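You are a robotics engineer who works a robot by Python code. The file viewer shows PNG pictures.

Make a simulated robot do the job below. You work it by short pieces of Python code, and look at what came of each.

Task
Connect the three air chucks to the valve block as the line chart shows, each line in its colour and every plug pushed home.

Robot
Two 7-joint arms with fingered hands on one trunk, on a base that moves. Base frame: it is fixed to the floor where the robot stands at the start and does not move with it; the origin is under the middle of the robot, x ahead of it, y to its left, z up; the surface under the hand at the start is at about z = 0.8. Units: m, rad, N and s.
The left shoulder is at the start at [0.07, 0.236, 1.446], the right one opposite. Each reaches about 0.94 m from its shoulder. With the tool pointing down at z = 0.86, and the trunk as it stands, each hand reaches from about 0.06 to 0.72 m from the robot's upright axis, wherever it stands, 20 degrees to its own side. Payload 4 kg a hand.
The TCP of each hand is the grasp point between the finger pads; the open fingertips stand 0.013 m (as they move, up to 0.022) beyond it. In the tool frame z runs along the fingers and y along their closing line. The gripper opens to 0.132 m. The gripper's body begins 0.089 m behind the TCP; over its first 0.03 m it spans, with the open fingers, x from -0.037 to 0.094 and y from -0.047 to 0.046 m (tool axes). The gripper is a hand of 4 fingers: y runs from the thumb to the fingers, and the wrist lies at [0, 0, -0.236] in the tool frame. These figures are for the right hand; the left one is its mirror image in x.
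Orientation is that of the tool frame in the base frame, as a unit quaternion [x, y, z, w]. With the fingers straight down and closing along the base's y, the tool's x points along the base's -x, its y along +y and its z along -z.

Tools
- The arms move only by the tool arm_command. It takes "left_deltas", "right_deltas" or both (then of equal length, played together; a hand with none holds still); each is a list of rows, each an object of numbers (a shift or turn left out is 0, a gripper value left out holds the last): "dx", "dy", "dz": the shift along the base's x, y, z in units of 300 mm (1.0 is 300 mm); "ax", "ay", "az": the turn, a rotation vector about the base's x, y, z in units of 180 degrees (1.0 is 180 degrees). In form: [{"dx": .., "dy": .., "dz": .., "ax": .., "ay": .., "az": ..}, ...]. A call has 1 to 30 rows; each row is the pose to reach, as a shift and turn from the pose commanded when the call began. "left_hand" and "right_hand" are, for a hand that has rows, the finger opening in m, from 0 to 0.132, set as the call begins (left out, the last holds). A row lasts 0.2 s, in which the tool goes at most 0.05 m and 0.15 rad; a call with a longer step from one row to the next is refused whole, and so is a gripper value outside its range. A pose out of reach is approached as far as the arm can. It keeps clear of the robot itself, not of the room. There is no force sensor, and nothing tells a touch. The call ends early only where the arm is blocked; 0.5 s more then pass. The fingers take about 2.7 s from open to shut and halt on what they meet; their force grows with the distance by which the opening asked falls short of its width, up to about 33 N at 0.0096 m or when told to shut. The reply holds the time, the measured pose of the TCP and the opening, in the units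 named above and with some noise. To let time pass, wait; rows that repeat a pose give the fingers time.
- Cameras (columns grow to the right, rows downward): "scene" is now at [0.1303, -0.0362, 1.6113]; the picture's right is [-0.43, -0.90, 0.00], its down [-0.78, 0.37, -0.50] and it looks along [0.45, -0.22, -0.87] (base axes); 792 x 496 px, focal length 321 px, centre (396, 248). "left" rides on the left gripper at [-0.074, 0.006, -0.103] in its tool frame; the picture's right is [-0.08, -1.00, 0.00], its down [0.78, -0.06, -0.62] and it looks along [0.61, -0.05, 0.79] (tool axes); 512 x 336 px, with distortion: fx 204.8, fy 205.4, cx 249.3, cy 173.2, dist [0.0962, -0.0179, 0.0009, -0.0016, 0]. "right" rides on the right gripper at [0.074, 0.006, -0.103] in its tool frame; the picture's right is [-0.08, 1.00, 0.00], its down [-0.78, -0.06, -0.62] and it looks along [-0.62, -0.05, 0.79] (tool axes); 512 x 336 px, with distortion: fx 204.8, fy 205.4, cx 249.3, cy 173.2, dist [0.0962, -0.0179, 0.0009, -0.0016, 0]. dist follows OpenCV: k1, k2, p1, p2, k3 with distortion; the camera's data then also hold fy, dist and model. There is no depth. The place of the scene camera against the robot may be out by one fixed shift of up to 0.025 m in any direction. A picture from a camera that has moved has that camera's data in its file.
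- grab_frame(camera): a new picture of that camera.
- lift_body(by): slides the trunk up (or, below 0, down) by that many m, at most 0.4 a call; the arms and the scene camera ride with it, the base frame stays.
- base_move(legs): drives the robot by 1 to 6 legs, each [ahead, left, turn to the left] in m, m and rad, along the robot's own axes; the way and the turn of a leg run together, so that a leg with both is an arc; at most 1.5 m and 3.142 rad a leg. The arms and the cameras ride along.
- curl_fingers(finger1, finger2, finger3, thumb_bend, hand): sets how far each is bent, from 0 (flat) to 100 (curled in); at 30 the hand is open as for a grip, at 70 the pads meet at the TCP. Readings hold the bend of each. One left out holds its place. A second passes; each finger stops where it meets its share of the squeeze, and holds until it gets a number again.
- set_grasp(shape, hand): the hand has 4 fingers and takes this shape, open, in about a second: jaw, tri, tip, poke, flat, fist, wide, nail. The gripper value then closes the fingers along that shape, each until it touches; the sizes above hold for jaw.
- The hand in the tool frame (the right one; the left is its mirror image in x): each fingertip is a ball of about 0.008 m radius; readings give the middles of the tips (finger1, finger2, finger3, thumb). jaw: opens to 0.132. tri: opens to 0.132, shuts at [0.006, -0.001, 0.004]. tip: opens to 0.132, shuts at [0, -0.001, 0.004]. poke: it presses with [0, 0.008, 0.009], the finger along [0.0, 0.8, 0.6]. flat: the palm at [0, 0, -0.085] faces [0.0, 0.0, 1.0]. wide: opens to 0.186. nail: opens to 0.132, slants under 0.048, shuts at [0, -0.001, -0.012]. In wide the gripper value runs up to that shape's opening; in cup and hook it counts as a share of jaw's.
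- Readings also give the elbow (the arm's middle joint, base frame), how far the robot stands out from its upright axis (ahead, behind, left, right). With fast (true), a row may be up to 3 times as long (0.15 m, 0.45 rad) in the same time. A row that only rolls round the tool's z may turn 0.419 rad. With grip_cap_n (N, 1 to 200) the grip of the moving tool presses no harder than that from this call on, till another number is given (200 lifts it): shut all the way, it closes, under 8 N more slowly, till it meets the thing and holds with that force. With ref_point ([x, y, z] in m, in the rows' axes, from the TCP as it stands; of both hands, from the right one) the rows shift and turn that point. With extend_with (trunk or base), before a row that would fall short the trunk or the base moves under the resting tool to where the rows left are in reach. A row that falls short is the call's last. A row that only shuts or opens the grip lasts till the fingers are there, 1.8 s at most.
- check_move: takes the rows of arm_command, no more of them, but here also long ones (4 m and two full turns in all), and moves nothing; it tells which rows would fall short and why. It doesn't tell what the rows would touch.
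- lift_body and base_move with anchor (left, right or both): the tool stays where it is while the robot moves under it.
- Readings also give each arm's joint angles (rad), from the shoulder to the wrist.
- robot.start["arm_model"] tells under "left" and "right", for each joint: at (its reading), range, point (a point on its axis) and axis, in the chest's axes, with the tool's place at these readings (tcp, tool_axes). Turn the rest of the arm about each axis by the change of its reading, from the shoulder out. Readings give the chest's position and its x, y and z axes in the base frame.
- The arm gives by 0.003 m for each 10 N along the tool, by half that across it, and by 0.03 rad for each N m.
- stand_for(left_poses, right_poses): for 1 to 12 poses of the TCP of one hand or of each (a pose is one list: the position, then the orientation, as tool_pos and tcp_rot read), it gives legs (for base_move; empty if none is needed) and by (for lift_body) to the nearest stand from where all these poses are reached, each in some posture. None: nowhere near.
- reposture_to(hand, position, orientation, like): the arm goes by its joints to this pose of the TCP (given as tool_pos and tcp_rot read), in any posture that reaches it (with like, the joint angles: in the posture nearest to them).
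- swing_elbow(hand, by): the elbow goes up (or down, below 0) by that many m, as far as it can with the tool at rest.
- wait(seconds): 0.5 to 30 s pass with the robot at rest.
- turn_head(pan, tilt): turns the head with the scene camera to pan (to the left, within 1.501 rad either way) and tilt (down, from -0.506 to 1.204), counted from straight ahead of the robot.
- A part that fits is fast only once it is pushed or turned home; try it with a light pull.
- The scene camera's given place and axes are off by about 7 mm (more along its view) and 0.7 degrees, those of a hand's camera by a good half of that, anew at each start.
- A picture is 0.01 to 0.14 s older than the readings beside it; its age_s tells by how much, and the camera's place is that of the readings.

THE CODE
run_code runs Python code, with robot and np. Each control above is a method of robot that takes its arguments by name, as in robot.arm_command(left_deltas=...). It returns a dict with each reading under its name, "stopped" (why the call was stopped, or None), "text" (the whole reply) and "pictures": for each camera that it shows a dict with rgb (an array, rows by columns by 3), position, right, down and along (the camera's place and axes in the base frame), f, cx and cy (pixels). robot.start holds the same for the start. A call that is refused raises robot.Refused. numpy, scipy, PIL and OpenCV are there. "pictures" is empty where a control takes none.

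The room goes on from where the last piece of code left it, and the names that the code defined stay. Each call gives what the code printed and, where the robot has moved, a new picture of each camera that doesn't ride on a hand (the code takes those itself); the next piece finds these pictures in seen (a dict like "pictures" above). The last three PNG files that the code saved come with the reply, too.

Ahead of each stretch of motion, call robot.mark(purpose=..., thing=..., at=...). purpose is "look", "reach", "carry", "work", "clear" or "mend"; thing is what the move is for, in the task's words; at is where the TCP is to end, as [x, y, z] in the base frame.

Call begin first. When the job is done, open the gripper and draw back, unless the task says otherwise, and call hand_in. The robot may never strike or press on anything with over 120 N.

Request:
begin()

```text
The code runs in /workdir/runs/start0.
time_s: 0.0
left_tool_pos: [0.4812, 0.0637, 1.1275]
left_tcp_rot: [0.001, 1.0, 0.001, -0.001]
left_grip_width: 0.1319
left_shape: jaw
left_bend: [30.0, 30.0, 30.0, 30.0]
left_fingertips: [[-0.0231, 0.0743, 0.0054], [0.0005, 0.0741, 0.0051], [0.0229, 0.074, 0.0056], [0.0004, -0.0751, 0.0039]]
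left_joint angles: [1.826, 0.349, -1.904, 1.854, -1.271, 0.161, -1.653]
left_elbow: [0.3959, 0.3252, 1.5206]
right_tool_pos: [0.4701, -0.2438, 0.9868]
right_tcp_rot: [0.0, 1.0, 0.0, -0.001]
right_grip_width: 0.1318
right_shape: jaw
right_bend: [30.0, 30.0, 30.0, 30.0]
right_fingertips: [[0.0222, 0.074, 0.0046], [-0.0002, 0.0738, 0.0047], [-0.0228, 0.0741, 0.0045], [0.0004, -0.0757, 0.004]]
right_joint angles: [0.077, 0.03, -0.012, 1.929, 0.073, -2.004, -1.627]
right_elbow: [0.1282, -0.2471, 1.1043]
trunk travel left (down, up): [-0.926, 0.014]
robot x, y, heading: [-0.0029, -0.0005, -0.004]
stands out: [0.581, 0.288, 0.395, 0.331]
chest position: [0.0039, 0.0013, 1.4459]
chest axes: [[1.0, 0.0, -0.0032], [0.0, 1.0, 0.0002], [0.0032, -0.0002, 1.0]]
head pan, tilt: [-0.445, 1.047]
at 0 s; pictures: scene
```

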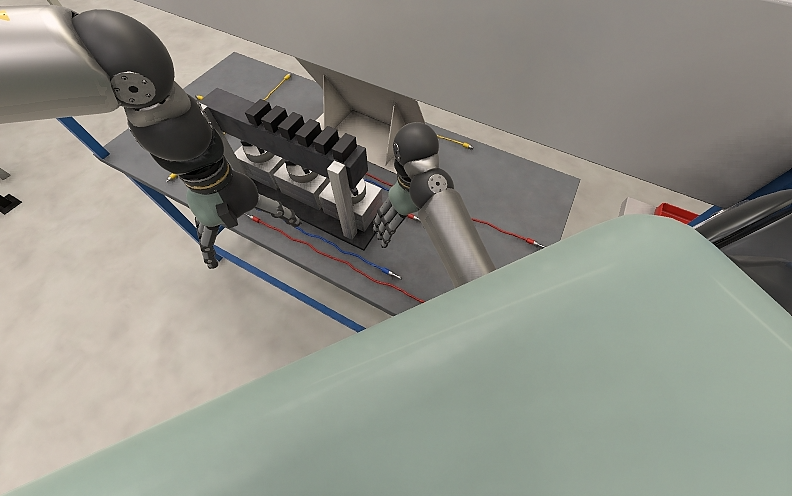

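```python
from PIL import Image
import cv2, json
print(robot.start.keys())
print(json.dumps(robot.start["arm_model"], default=str)[:3000])
def save(p, name, scale=2):
    im=Image.fromarray(p['rgb'])
    im=im.resize((im.width*scale, im.height*scale), Image.LANCZOS); im.save(name)
P={}
for c in ['scene','left','right']:
    r=robot.grab_frame(camera=c)
    P[c]=r['pictures'][c]
    print(c,{k:v for k,v in P[c].items() if k!='rgb'})
    save(P[c], c+'.png', 2)
```

```text
dict_keys(['stopped', 'text', 'time_s', 'left_tool_pos', 'left_tcp_rot', 'left_grip_width', 'left_shape', 'left_bend', 'left_fingertips', 'left_joint angles', 'left_elbow', 'right_tool_pos', 'right_tcp_rot', 'right_grip_width', 'right_shape', 'right_bend', 'right_fingertips', 'right_joint angles', 'right_elbow', 'trunk travel left (down, up)', 'robot x, y, heading', 'stands out', 'chest position', 'chest axes', 'head pan, tilt', 'pictures', 'arm_model'])
{"left": {"at": [1.82527, 0.34924, -1.90468, 1.85406, -1.27008, 0.16022, -1.6523], "range": [[-1.15192, 2.96706], [-0.40143, 2.56563], [-2.56563, 2.56563], [0.03491, 2.51327], [-1.46608, 1.46608], [-2.00713, 2.00713], [-3.00197, 3.00197]], "point": [[0.0653, 0.1625, 0.0005], [0.0653, 0.2358, 0.0004], [0.16, 0.2714, 0.0254], [0.3934, 0.3268, 0.0762], [0.4596, 0.0637, -0.0004], [0.4725, 0.0647, -0.0778], [0.4728, 0.0647, -0.1328]], "axis": [[0.0, -1.0, 0.0002], [-0.2548, 0.0002, 0.967], [-0.9086, -0.3422, -0.2393], [0.1323, 0.3077, -0.9422], [-0.9831, -0.0804, -0.1643], [-0.0814, 0.9967, -0.0003], [-0.0048, -0.0001, 1.0]], "slides": [false, false, false, false, false, false, false], "tcp": [0.4736, 0.0647, -0.3141], "tool_axes": [[-1.0, 0.0001, -0.0048], [0.0001, 1.0, 0.0001], [0.0048, 0.0001, -1.0]]}, "right": {"at": [0.07662, 0.02985, -0.01239, 1.92789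, 0.07313, -2.00294, -1.627], "range": [[-1.15192, 2.96706], [-0.40143, 2.56563], [-2.56563, 2.56563], [0.03491, 2.51327], [-1.46608, 1.46608], [-2.00713, 2.00713], [-3.00197, 3.00197]], "point": [[0.0653, -0.162, 0.0005], [0.0653, -0.2352, 0.0005], [0.0737, -0.2384, -0.1033], [0.1243, -0.2453, -0.3431], [0.3915, -0.2398, -0.2531], [0.4624, -0.2438, -0.2198], [0.4627, -0.2438, -0.2748]], "axis": [[0.0, -1.0, 0.0002], [-0.9968, 0.0, -0.0798], [0.0798, -0.03, -0.9964], [0.01, -0.9995, 0.0309], [0.4231, -0.0238, -0.9058], [-0.0563, -0.9984, -0.0001], [0.0055, -0.0002, -1.0]], "slides": [false, false, false, false, false, false, false], "tcp": [0.4637, -0.2439, -0.4562], "tool_axes": [[-1.0, 0.0001, -0.0055], [0.0001, 1.0, -0.0002], [0.0055, -0.0002, -1.0]]}}
scene {'position': array([ 0.1303, -0.0362,  1.6113]), 'right': array([-0.4309, -0.9024,  0.0012]), 'down': array([-0.7831,  0.3733, -0.4975]), 'along': array([ 0.4485, -0.2153, -0.8675]), 'f': 321.4, 'cx': 396.0, 'cy': 248.0, 'age_s': 0.02}
left {'position': array([0.5561, 0.0694, 1.2298]), 'right': array([ 0.0778, -0.997 , -0.0012]), 'down': array([-0.7832, -0.0618,  0.6188]), 'along': array([-0.617 , -0.0472, -0.7855]), 'f': 204.8, 'cx': 249.3, 'cy': 173.2, 'fy': 205.4, 'dist': array([ 0.0962, -0.0179,  0.0009, -0.0016,  0.    ]), 'model': 'radial', 'age_s': 0.016}
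right {'position': array([ 0.3955, -0.237 ,  1.09  ]), 'right': array([7.77e-02, 9.97e-01, 6.00e-04]), 'down': array([ 0.7854, -0.0616,  0.616 ]), 'along': array([ 0.6141, -0.0474, -0.7877]), 'f': 204.8, 'cx': 249.3, 'cy': 173.2, 'fy': 205.4, 'dist': array([ 0.0962, -0.0179,  0.0009, -0.0016,  0.    ]), 'model': 'radial', 'age_s': 0.033}
at 0 s; pictures: scene.png, left.png, right.png
```

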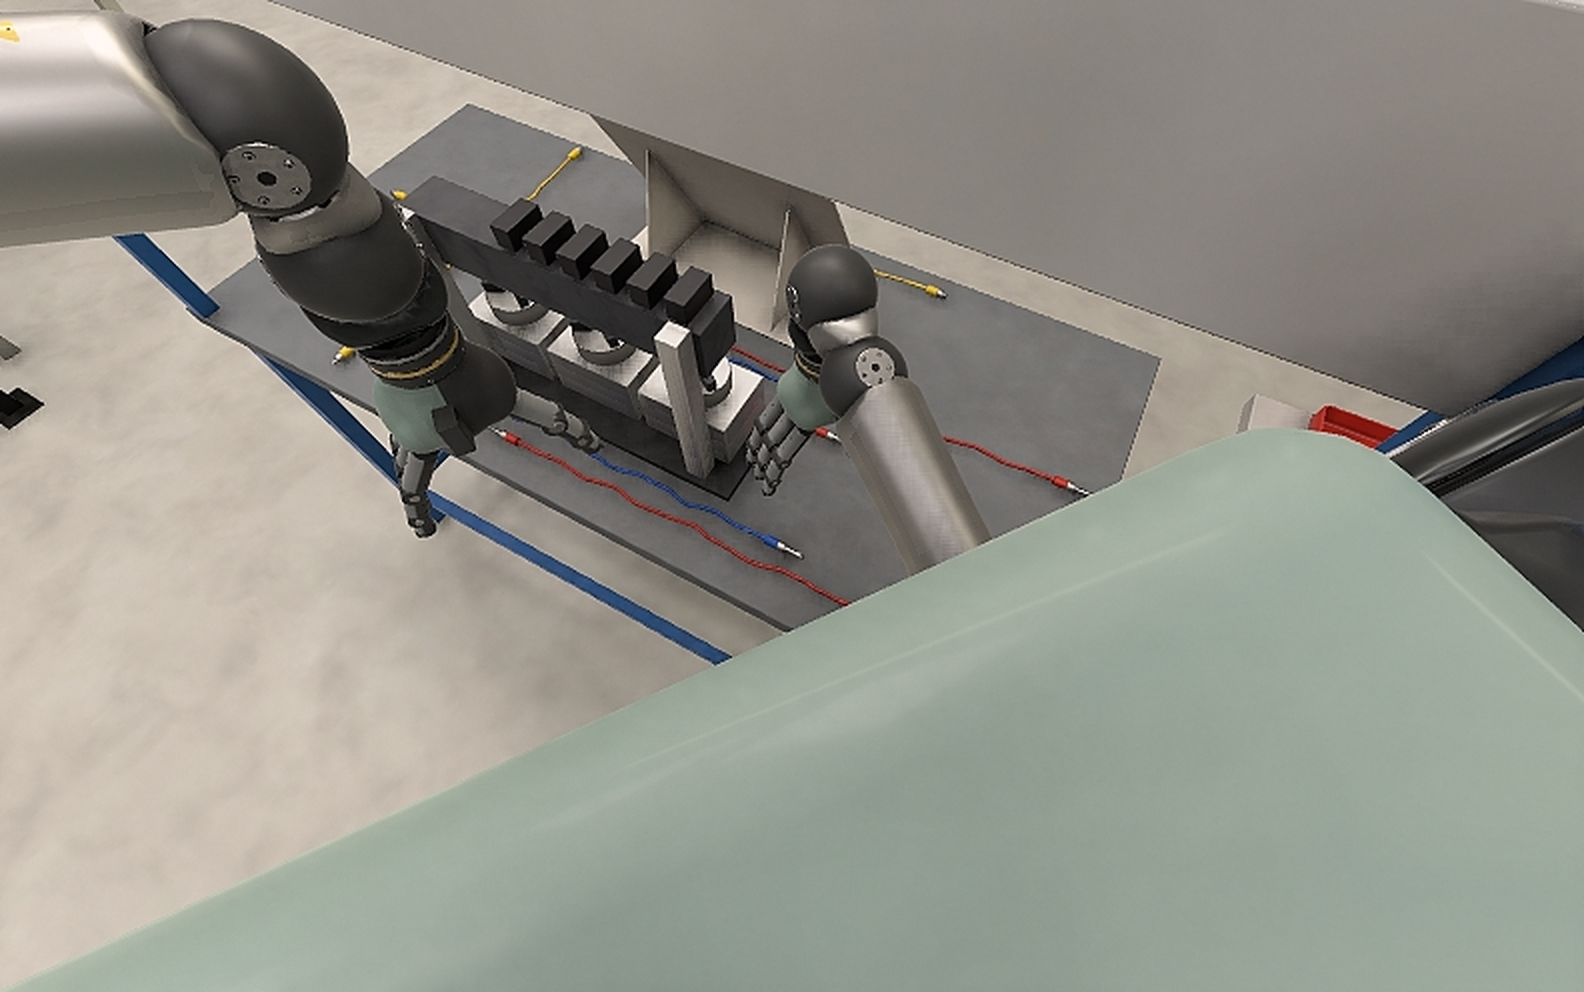

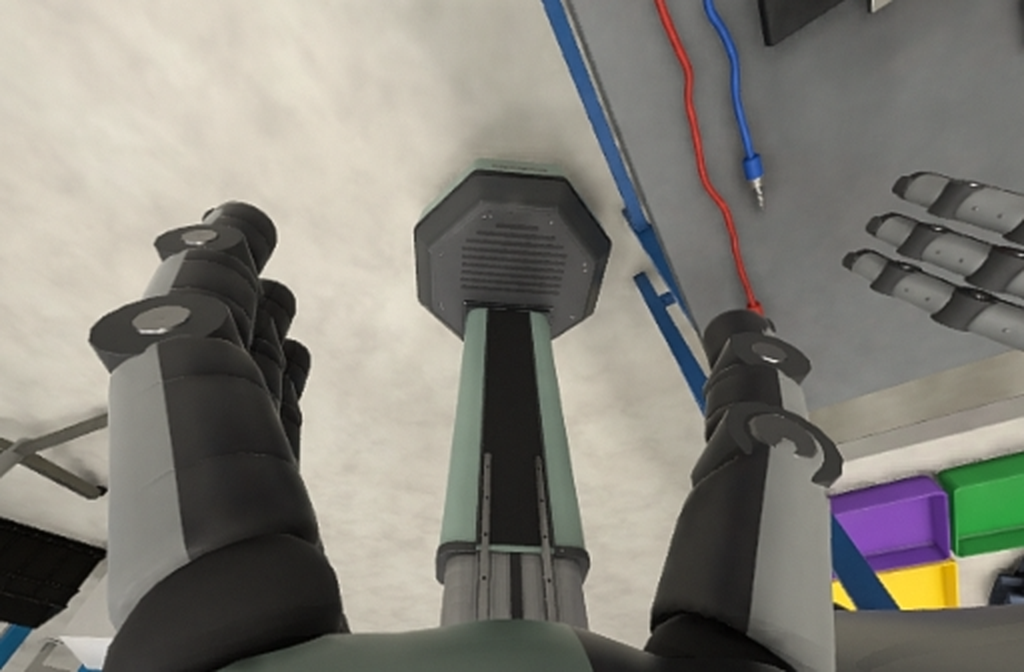

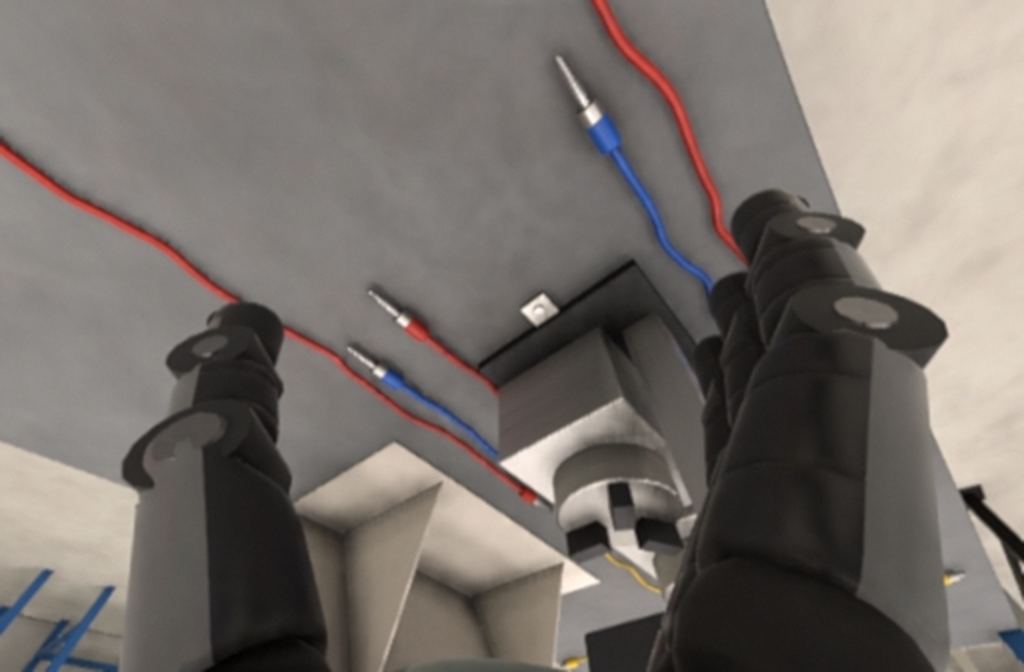

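```python
def ray(p,u,v):
    if 'dist' in p:
        K=np.array([[p['f'],0,p['cx']],[0,p['fy'],p['cy']],[0,0,1]])
        n=cv2.undistortPointsIter(np.array([[[u,v]]],float),K,np.array(p['dist']),None,None,(cv2.TERM_CRITERIA_COUNT|cv2.TERM_CRITERIA_EPS,50,1e-9))[0,0]
    else:
        n=np.array([(u-p['cx'])/p['f'],(v-p['cy'])/p['f']])
    d=n[0]*np.array(p['right'])+n[1]*np.array(p['down'])+np.array(p['along'])
    return np.array(p['position']),d/np.linalg.norm(d)
def onz(p,u,v,z=0.8):
    o,d=ray(p,u,v); return o+d*(z-o[2])/d[2]
def proj(p,X):
    X=np.atleast_2d(X)-p['position']
    c=np.stack([X@p['right'],X@p['down'],X@p['along']],1)
    if 'dist' in p:
        K=np.array([[p['f'],0,p['cx']],[0,p['fy'],p['cy']],[0,0,1]])
        return cv2.projectPoints(c.reshape(-1,1,3),np.zeros(3),np.zeros(3),K,np.array(p['dist']))[0][:,0]
    return np.stack([p['cx']+p['f']*c[:,0]/c[:,2],p['cy']+p['f']*c[:,1]/c[:,2]],1)
def tri(obs):
    A=np.zeros((3,3));b=np.zeros(3);R=[]
    for p,u,v in obs:
        o,d=ray(p,u,v);M=np.eye(3)-np.outer(d,d);A+=M;b+=M@o;R.append((o,M))
    X=np.linalg.solve(A,b)
    return X,[float(np.linalg.norm(M@(X-o))) for o,M in R]
np.set_printoptions(precision=4,suppress=True)
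s=P['scene']
for n,(u,v) in dict(c1=(468,104),c2=(1160,358),c3=(190,315),e=(790,630),e2=(1120,485),base=(728,498),brk=(775,332),brk2=(645,255),redtip=(1088,494),bluetip=(802,556),red2=(500,432),y1=(578,150),y2=(945,296),y3=(335,362),y4=(395,192)).items():
    print(n,onz(s,u/2,v/2))
print(tri([(s,401,278),(P['right'],279,28),(P['left'],381,104)]))
print(tri([(s,364,249),(P['right'],317,130.5),(P['left'],384,22.5)]))
def crop(p,box,name,scale=4):
    im=Image.fromarray(p['rgb']).crop(box); im.resize((im.width*scale,im.height*scale),Image.BICUBIC).save(name)
crop(s,(150,30,450,290),'c.png',5)
```

```text
c1 [ 1.7728 -0.0191  0.8   ]
c2 [ 0.5252 -0.9031  0.8   ]
c3 [1.3247 0.5481 0.8   ]
e [ 0.3697 -0.1487  0.8   ]
e2 [ 0.3591 -0.6809  0.8   ]
base [ 0.5867 -0.1522  0.8   ]
brk [ 0.853  -0.3502  0.8   ]
brk2 [ 1.1314 -0.2135  0.8   ]
redtip [ 0.367  -0.6287  0.8   ]
bluetip [ 0.4576 -0.2089  0.8   ]
red2 [0.8461 0.1199 0.8   ]
y1 [ 1.5004 -0.1928  0.8   ]
y2 [ 0.8017 -0.6583  0.8   ]
y3 [1.1044 0.3335 0.8   ]
y4 [1.521  0.1759 0.8   ]
(array([ 0.4285, -0.2011,  0.8302]), [0.01566777226197789, 0.015038498903123537, 0.008138160677379967])
(array([ 0.5514, -0.1459,  0.8222]), [0.01995144179512234, 0.014497918014626162, 0.007831688395177016])
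at 0 s; pictures: c.png
```

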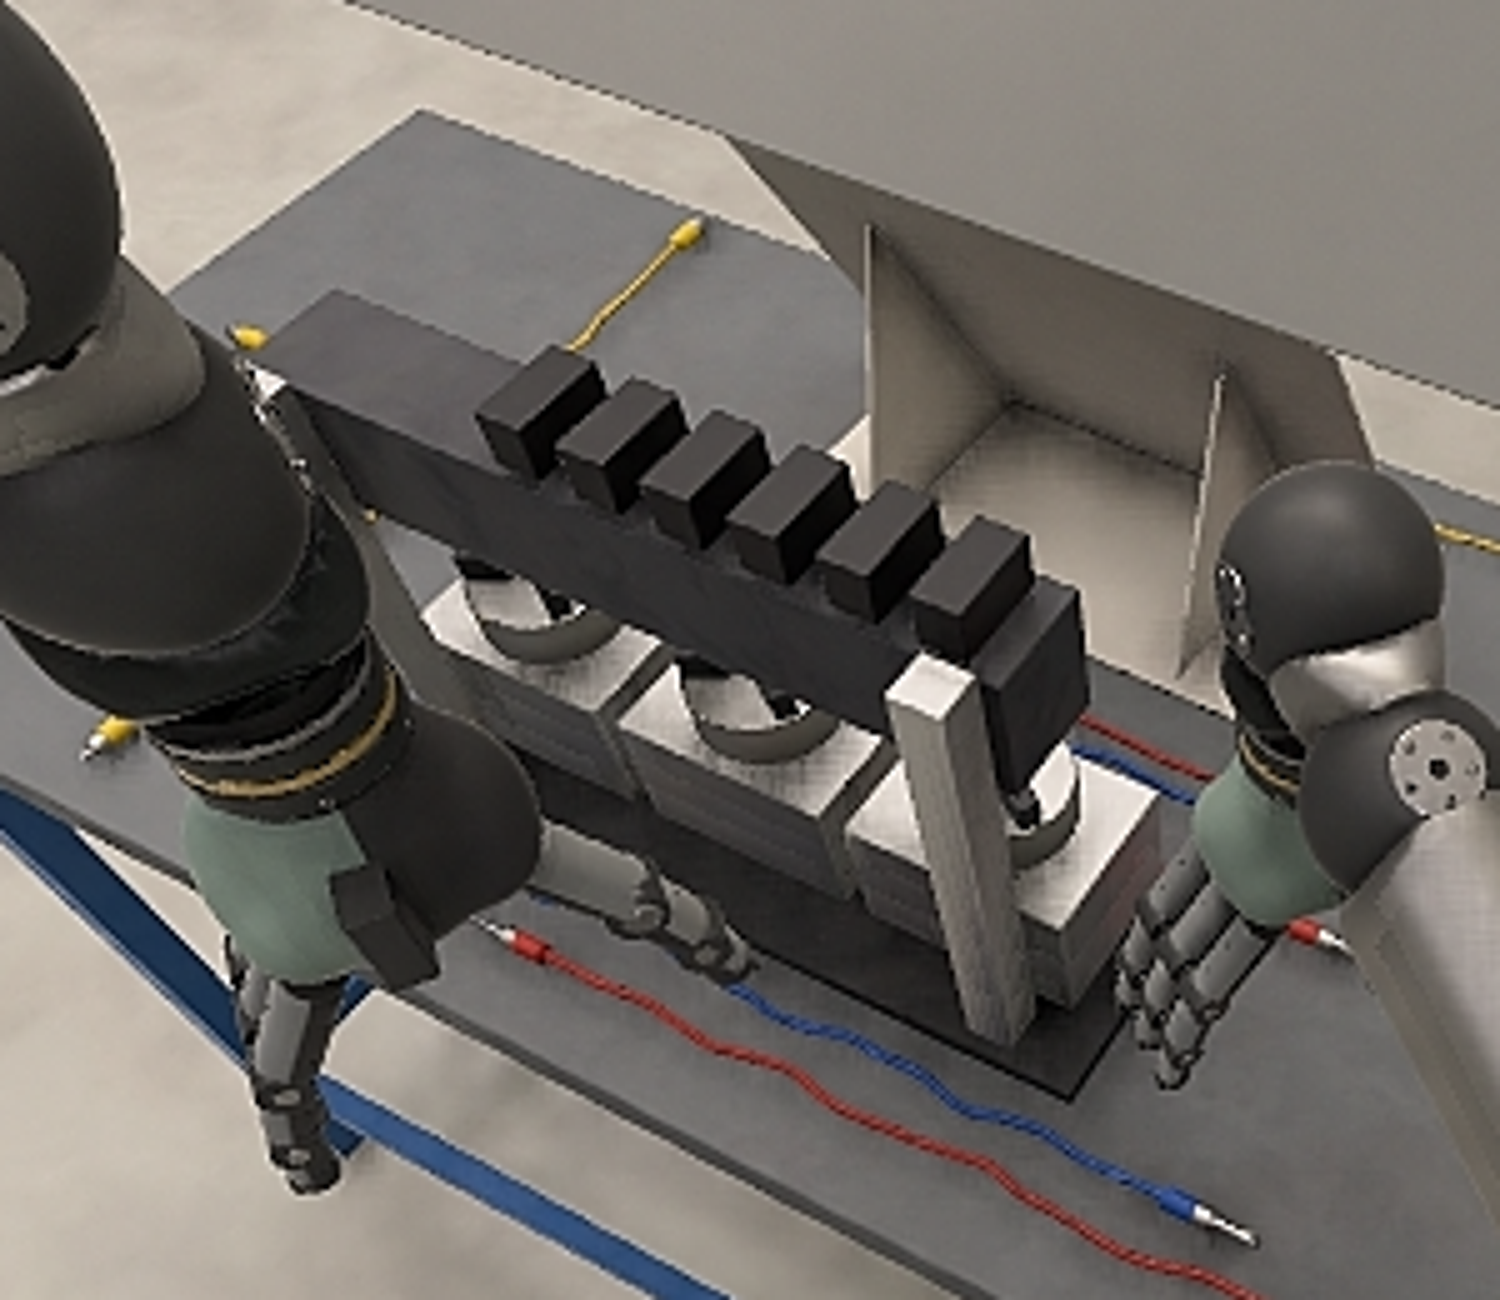

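```python
robot.mark(purpose="look",thing="line chart",at=[0.47,-0.244,0.987])
r=robot.turn_head(pan=-0.35,tilt=0.45)
print(r['text'])
P['s2']=robot.grab_frame(camera='scene')['pictures']['scene']
save(P['s2'],'scene.png',2)
```

```text
time_s: 1.4
left_tool_pos: [0.4816, 0.0639, 1.1277]
left_tcp_rot: [0.001, 1.0, 0.001, -0.002]
left_grip_width: 0.1319
left_shape: jaw
left_bend: [30.0, 30.0, 30.0, 30.0]
left_fingertips: [[-0.0231, 0.0743, 0.0054], [0.0005, 0.0741, 0.0051], [0.0229, 0.074, 0.0056], [0.0004, -0.0751, 0.0039]]
left_joint angles: [1.826, 0.349, -1.904, 1.852, -1.271, 0.162, -1.655]
left_elbow: [0.3959, 0.3252, 1.5206]
right_tool_pos: [0.4703, -0.2436, 0.987]
right_tcp_rot: [0.0, 1.0, 0.0, -0.001]
right_grip_width: 0.1318
right_shape: jaw
right_bend: [30.0, 30.0, 30.0, 30.0]
right_fingertips: [[0.0222, 0.074, 0.0046], [-0.0002, 0.0738, 0.0047], [-0.0228, 0.0741, 0.0045], [0.0004, -0.0757, 0.004]]
right_joint angles: [0.079, 0.03, -0.012, 1.927, 0.073, -2.004, -1.627]
right_elbow: [0.1288, -0.2459, 1.1027]
trunk travel left (down, up): [-0.926, 0.014]
robot x, y, heading: [-0.0029, -0.0005, -0.004]
stands out: [0.582, 0.288, 0.395, 0.331]
chest position: [0.0039, 0.0013, 1.4459]
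chest axes: [[1.0, 0.0, -0.0032], [0.0, 1.0, 0.0002], [0.0032, -0.0002, 1.0]]
head pan, tilt: [-0.349, 0.452]
at 1 s; pictures: scene, scene.png
```

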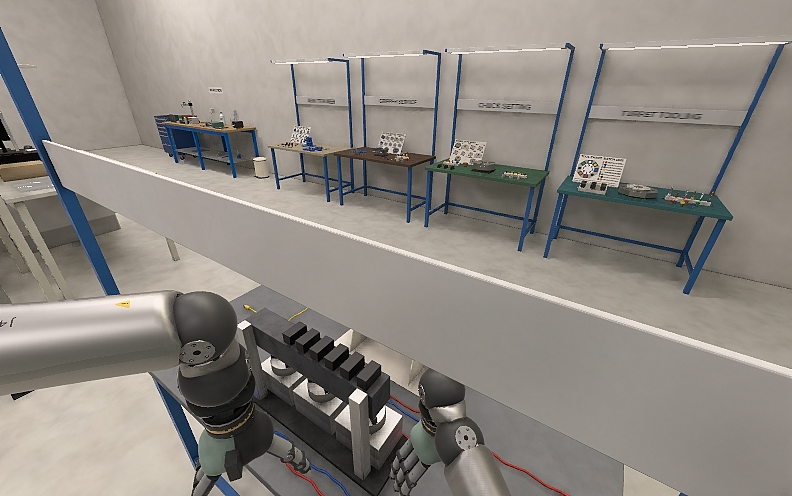

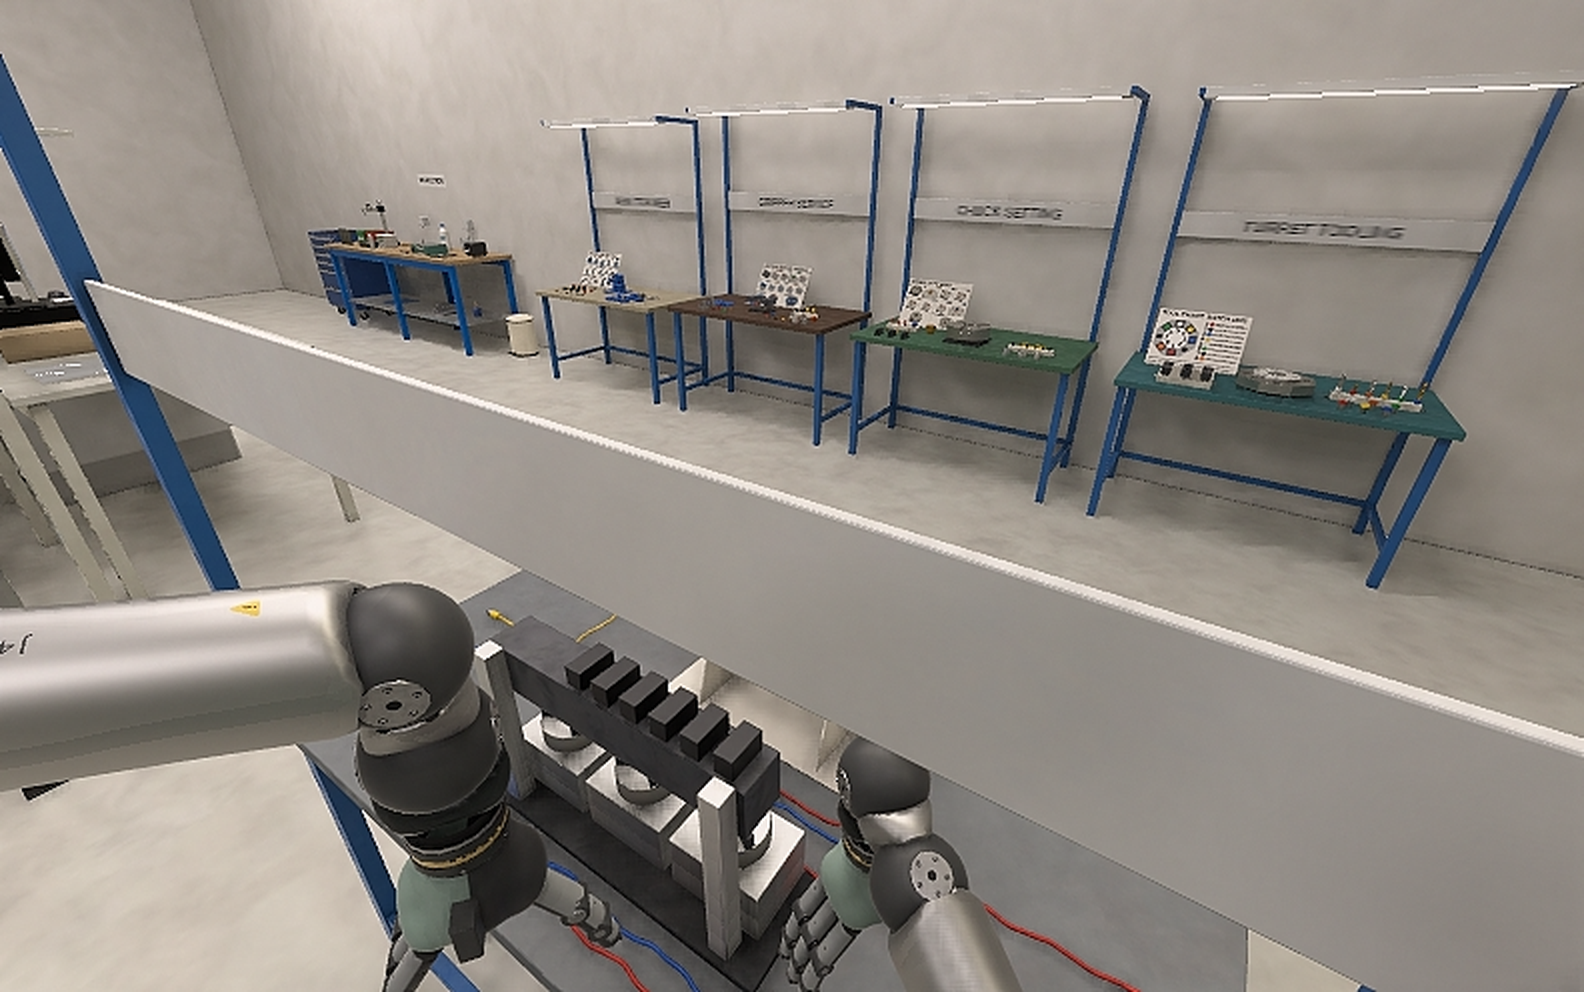

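```python
robot.mark(purpose="look",thing="way round the bench",at=[0.47,-0.244,0.987])
r=robot.turn_head(pan=-1.5,tilt=0.6)
P['s3']=robot.grab_frame(camera='scene')['pictures']['scene']
print({k:v for k,v in P['s3'].items() if k!='rgb'})
save(P['s3'],'scene.png',2)
```

```text
{'position': array([ 0.0636, -0.1158,  1.6567]), 'right': array([-0.9974, -0.0715,  0.0032]), 'down': array([-0.043 ,  0.5635, -0.825 ]), 'along': array([ 0.0572, -0.823 , -0.5651]), 'f': 321.4, 'cx': 396.0, 'cy': 248.0, 'age_s': 0.021}
at 3 s; pictures: scene, scene.png
```

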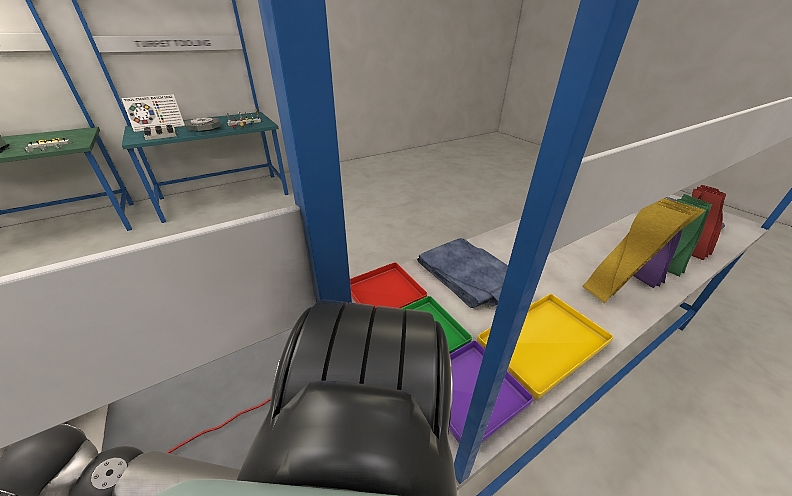

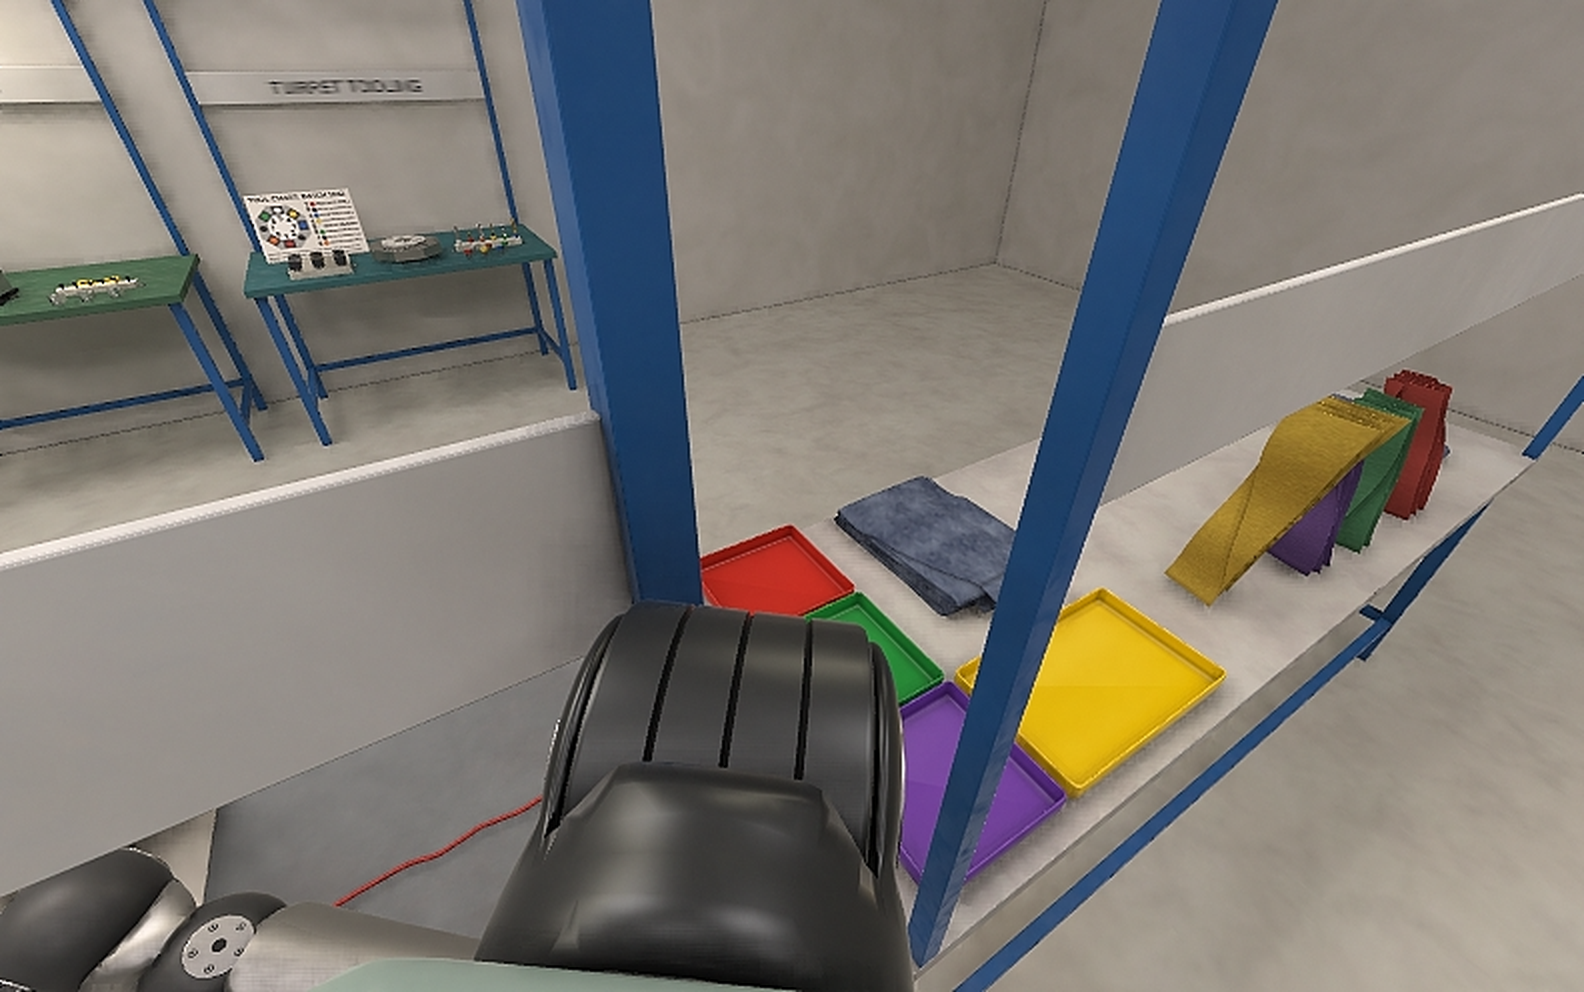

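```python
r=robot.turn_head(pan=0.95,tilt=0.5)
P['s4']=robot.grab_frame(camera='scene')['pictures']['scene']
print({k:v for k,v in P['s4'].items() if k!='rgb'})
save(P['s4'],'scene.png',2)
U=np.array([0.816,0.578,0]);N=np.array([-0.578,0.816,0])
def un(p): return np.array([p@U,p@N,p[2]])
def onplane(p,u,v,n,c):
    o,d=ray(p,u,v); return o+d*(c-o@n)/(d@n)
for k,pts in dict(scene=[(270,0),(1450,412)],s2=[(90,282),(1584,738),(128,378),(1245,930)],s3=[(597,415),(580,660),(0,895),(0,555)]).items():
    for u,v in pts: print(k,un(onplane(P[k],u/2,v/2,N,-0.345)))
for u,v in [(915,965),(1535,458)]: print(un(onz(P['s3'],u/2,v/2)))
```

```text
{'position': array([0.1254, 0.0974, 1.6685]), 'right': array([ 0.8129, -0.5824, -0.0027]), 'down': array([-0.2814, -0.3887, -0.8773]), 'along': array([ 0.5099,  0.714 , -0.4799]), 'f': 321.4, 'cx': 396.0, 'cy': 248.0, 'age_s': 0.015}
scene [ 0.5773 -0.345   1.4247]
scene [-0.0534 -0.345   1.425 ]
s2 [ 1.4422 -0.345   1.5489]
s2 [ 0.0169 -0.345   1.5477]
s2 [ 1.4817 -0.345   1.4069]
s2 [ 0.0578 -0.345   1.4265]
s3 [-0.0628 -0.345   1.5497]
s3 [-0.0357 -0.345   1.4359]
s3 [ 0.1501 -0.345   1.435 ]
s3 [ 0.0922 -0.345   1.5506]
[-0.2946 -0.3162  0.8   ]
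[-2.4127 -0.3558  0.8   ]
at 6 s; pictures: scene, scene.png
```

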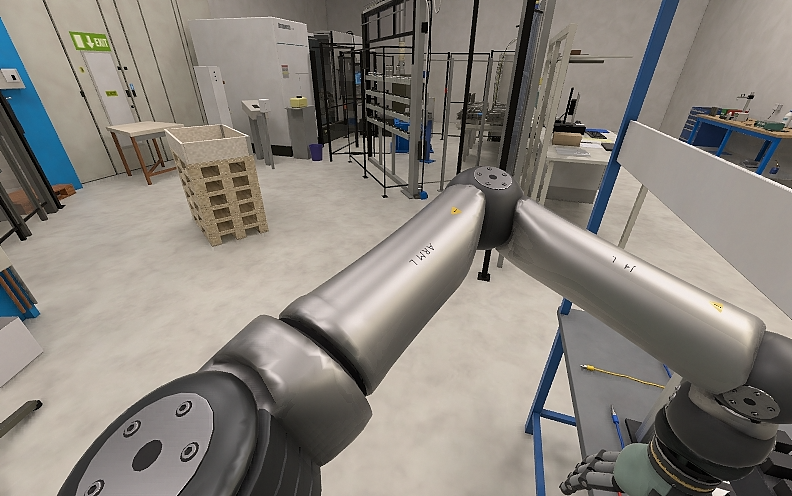

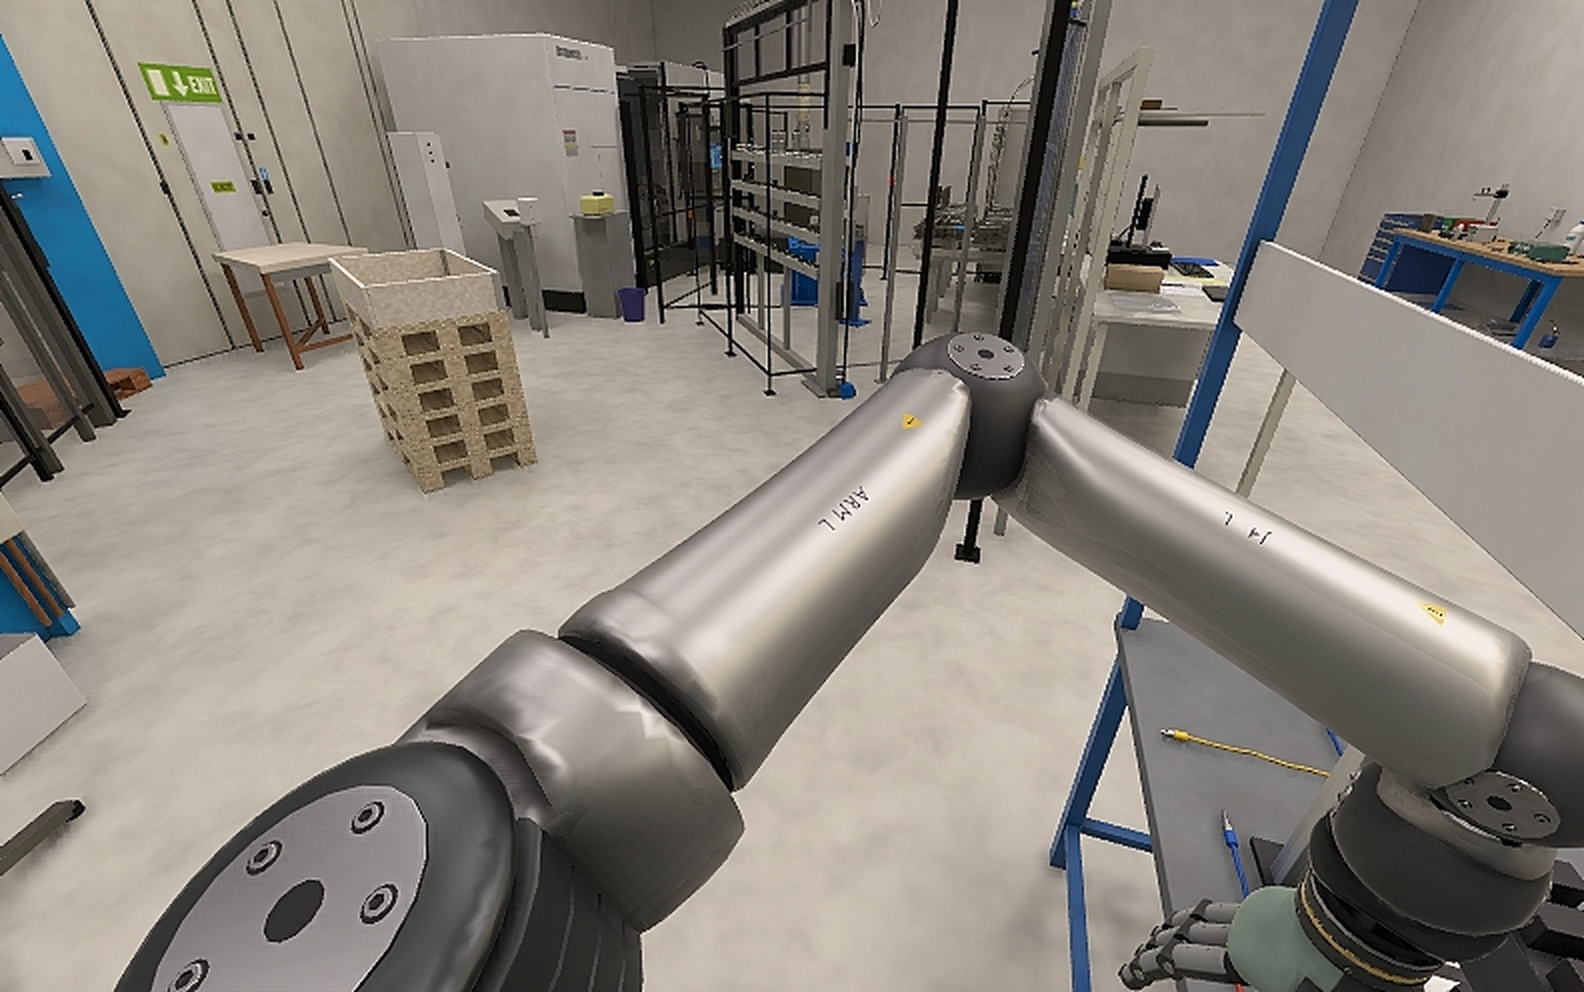

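```python
for n,k,u,v in [('blackpost','s4',967,555),('leg','s4',1000,533),('benchleg','s4',1056,866),('pallet','s4',537,465),('pallet','s4',425,490),('caster','s4',80,815),('box','s4',85,705),('blue','s4',78,630),('leg2','s2',352,520),('slab','s2',240,457),('legs','s2',48,545),('blackpost','s2',40,792),('bp','scene',15,410),('leg','scene',10,355),('turretleg','s2',1092,515),('turretleg','s2',1372,587),('chuckleg','s2',852,452),('leg','s2',557,378),('wall','s3',997,263),('wall','s3',1450,412),('wall','s3',682,322),('2ndbenchleg','s3',1365,660)]:
    print(n,k,un(onz(P[k],u/2,v/2,0)))
for n,k,u,v in [('corner','s4',1116,620),('post','s4',1130,628),('ytip','s4',1162,733),('btip','s4',1224,810),('tbl','s4',1092,318)]:
    print(n,un(onz(P[k],u/2,v/2,0.8)))
crop(P['s4'],(440,0,792,320),'c.png',4)
crop(P['s2'],(0,100,300,420),'c2.png',4)
```

```text
blackpost s4 [2.7633 0.0558 0.    ]
leg s4 [ 3.0113 -0.0772  0.    ]
benchleg s4 [ 1.3456 -0.3132  0.    ]
pallet s4 [2.9148 2.569  0.    ]
pallet s4 [2.4528 2.9487 0.    ]
caster s4 [0.6002 2.3079 0.    ]
box s4 [0.8629 2.8028 0.    ]
blue s4 [1.0973 3.3083 0.    ]
leg2 s2 [ 3.8812 -1.3251  0.    ]
slab s2 [ 5.4711 -1.3205  0.    ]
legs s2 [ 4.8684 -0.3107  0.    ]
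blackpost s2 [2.7769 0.047  0.    ]
bp scene [2.8037 0.0012 0.    ]
leg scene [ 3.0472 -0.1222  0.    ]
turretleg s2 [ 0.5431 -3.712   0.    ]
turretleg s2 [-0.6774 -3.6908  0.    ]
chuckleg s2 [ 2.1148 -3.7595  0.    ]
leg s2 [ 5.3479 -3.7831  0.    ]
wall s3 [-5.0601 -4.601   0.    ]
wall s3 [-4.9135 -0.9981  0.    ]
wall s3 [-1.7637 -4.6054  0.    ]
2ndbenchleg s3 [-2.4103 -0.3866  0.    ]
corner [ 1.368  -0.2844  0.8   ]
post [ 1.3498 -0.3091  0.8   ]
ytip [ 1.075  -0.3308  0.8   ]
btip [ 0.9471 -0.3964  0.8   ]
tbl [ 4.1946 -0.3955  0.8   ]
at 6 s; pictures: c.png, c2.png
```

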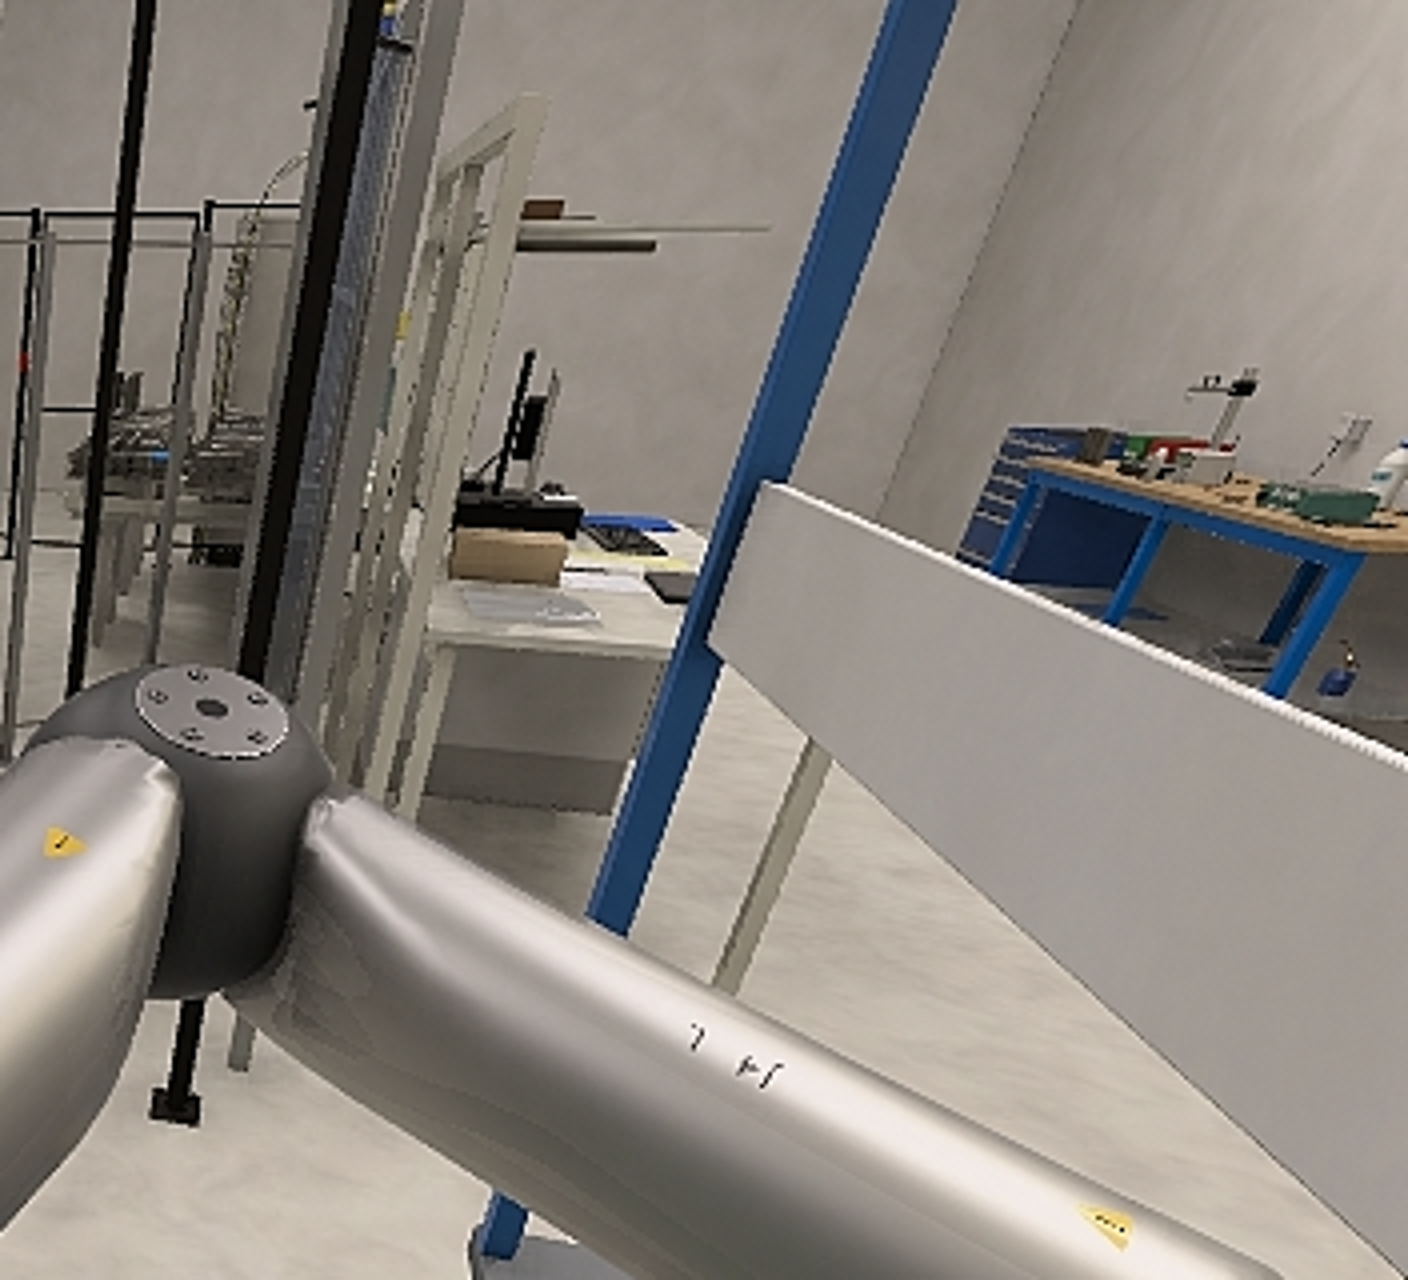

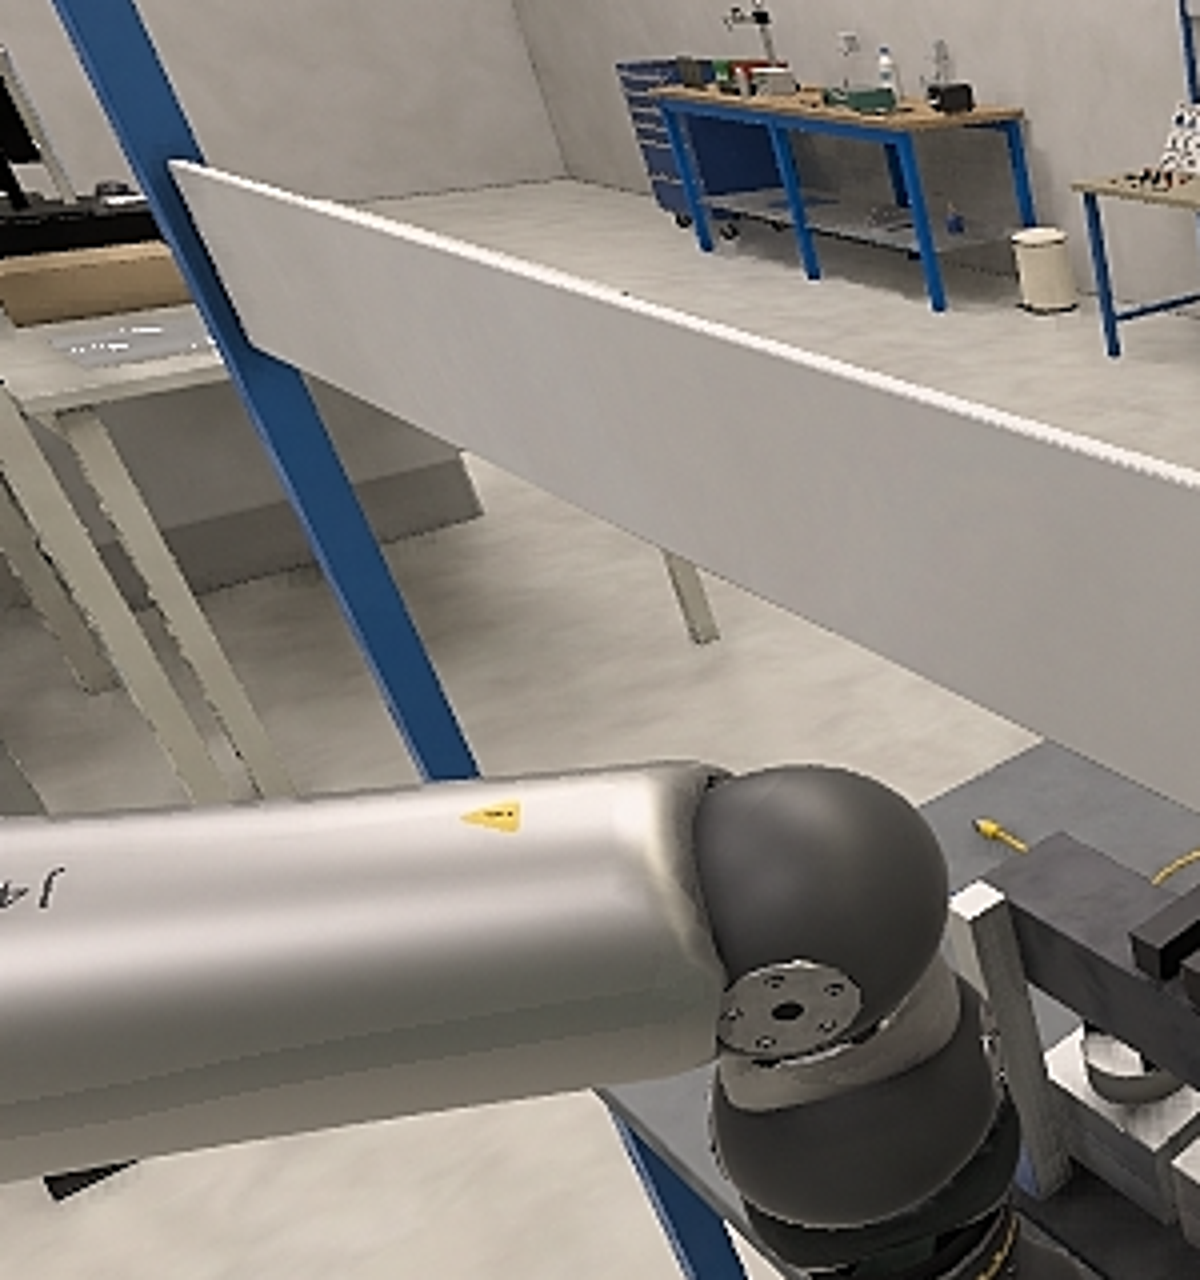

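```python
TH=np.arctan2(U[1],U[0])
def leg_between(a,b):
    # a,b: (x,y,heading) in base frame -> constant twist
    th=b[2]-a[2]; c,s_=np.cos(a[2]),np.sin(a[2])
    d=np.array([[c,s_],[-s_,c]])@(np.array(b[:2])-np.array(a[:2]))
    if abs(th)>1e-6:
        V=np.array([[np.sin(th),-(1-np.cos(th))],[1-np.cos(th),np.sin(th)]])/th
        d=np.linalg.solve(V,d)
    return [float(d[0]),float(d[1]),float(th)]
def unpose(u,n,hdeg):
    p=u*U+n*N; return np.array([p[0],p[1],np.radians(hdeg)+TH])
cur=np.array(r['robot x, y, heading'])
W=[cur,unpose(0,0.5,-35.5),unpose(1.4,0.55,-35.5),unpose(2.0,0.1,-90)]
legs=[leg_between(W[i],W[i+1]) for i in range(3)]
print(legs)
robot.mark(purpose="reach",thing="front of the bench with the valve block",at=[1.65,0.71,0.987])
r=robot.turn_head(pan=-0.5,tilt=0.7)
r=robot.base_move(legs=legs)
print(r['text'],W[-1])
P['s5']=robot.grab_frame(camera='scene')['pictures']['scene']
save(P['s5'],'scene.png',2)
```

```text
[[-0.2875880924460792, 0.4074537512241978, 0.0007050529380843128], [1.1106932556161202, 0.8536643028315423, 0.0], [0.7008877537418855, 0.3400320638794402, -0.9512044423369096]]
time_s: 22.0
left_tool_pos: [1.8967, 0.8997, 1.1282]
left_tcp_rot: [0.458, 0.889, 0.001, -0.002]
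left_grip_width: 0.1319
left_shape: jaw
left_bend: [30.0, 30.0, 30.0, 30.0]
left_fingertips: [[-0.0231, 0.0743, 0.0054], [0.0005, 0.0741, 0.0051], [0.0229, 0.074, 0.0056], [0.0004, -0.0751, 0.0039]]
left_joint angles: [1.826, 0.349, -1.904, 1.854, -1.271, 0.162, -1.653]
left_elbow: [2.0625, 1.1181, 1.5235]
right_tool_pos: [1.6382, 0.7278, 0.9859]
right_tcp_rot: [0.459, 0.888, 0.001, -0.002]
right_grip_width: 0.1318
right_shape: jaw
right_bend: [30.0, 30.0, 30.0, 30.0]
right_fingertips: [[0.0222, 0.074, 0.0046], [-0.0002, 0.0738, 0.0047], [-0.0228, 0.0741, 0.0045], [0.0004, -0.0757, 0.004]]
right_joint angles: [0.079, 0.03, -0.012, 1.925, 0.073, -2.004, -1.627]
right_elbow: [1.443, 1.0082, 1.1044]
trunk travel left (down, up): [-0.925, 0.015]
robot x, y, heading: [1.5661, 1.2536, -0.952]
stands out: [0.582, 0.288, 0.395, 0.331]
chest position: [1.5687, 1.2502, 1.4467]
chest axes: [[0.5789, -0.8154, -0.0038], [0.8154, 0.5789, 0.0001], [0.0021, -0.0031, 1.0]]
head pan, tilt: [-0.501, 0.7]
cut short: leg 3 [ 1.5742  1.2376 -0.9545]
at 22 s; pictures: scene, scene.png
```

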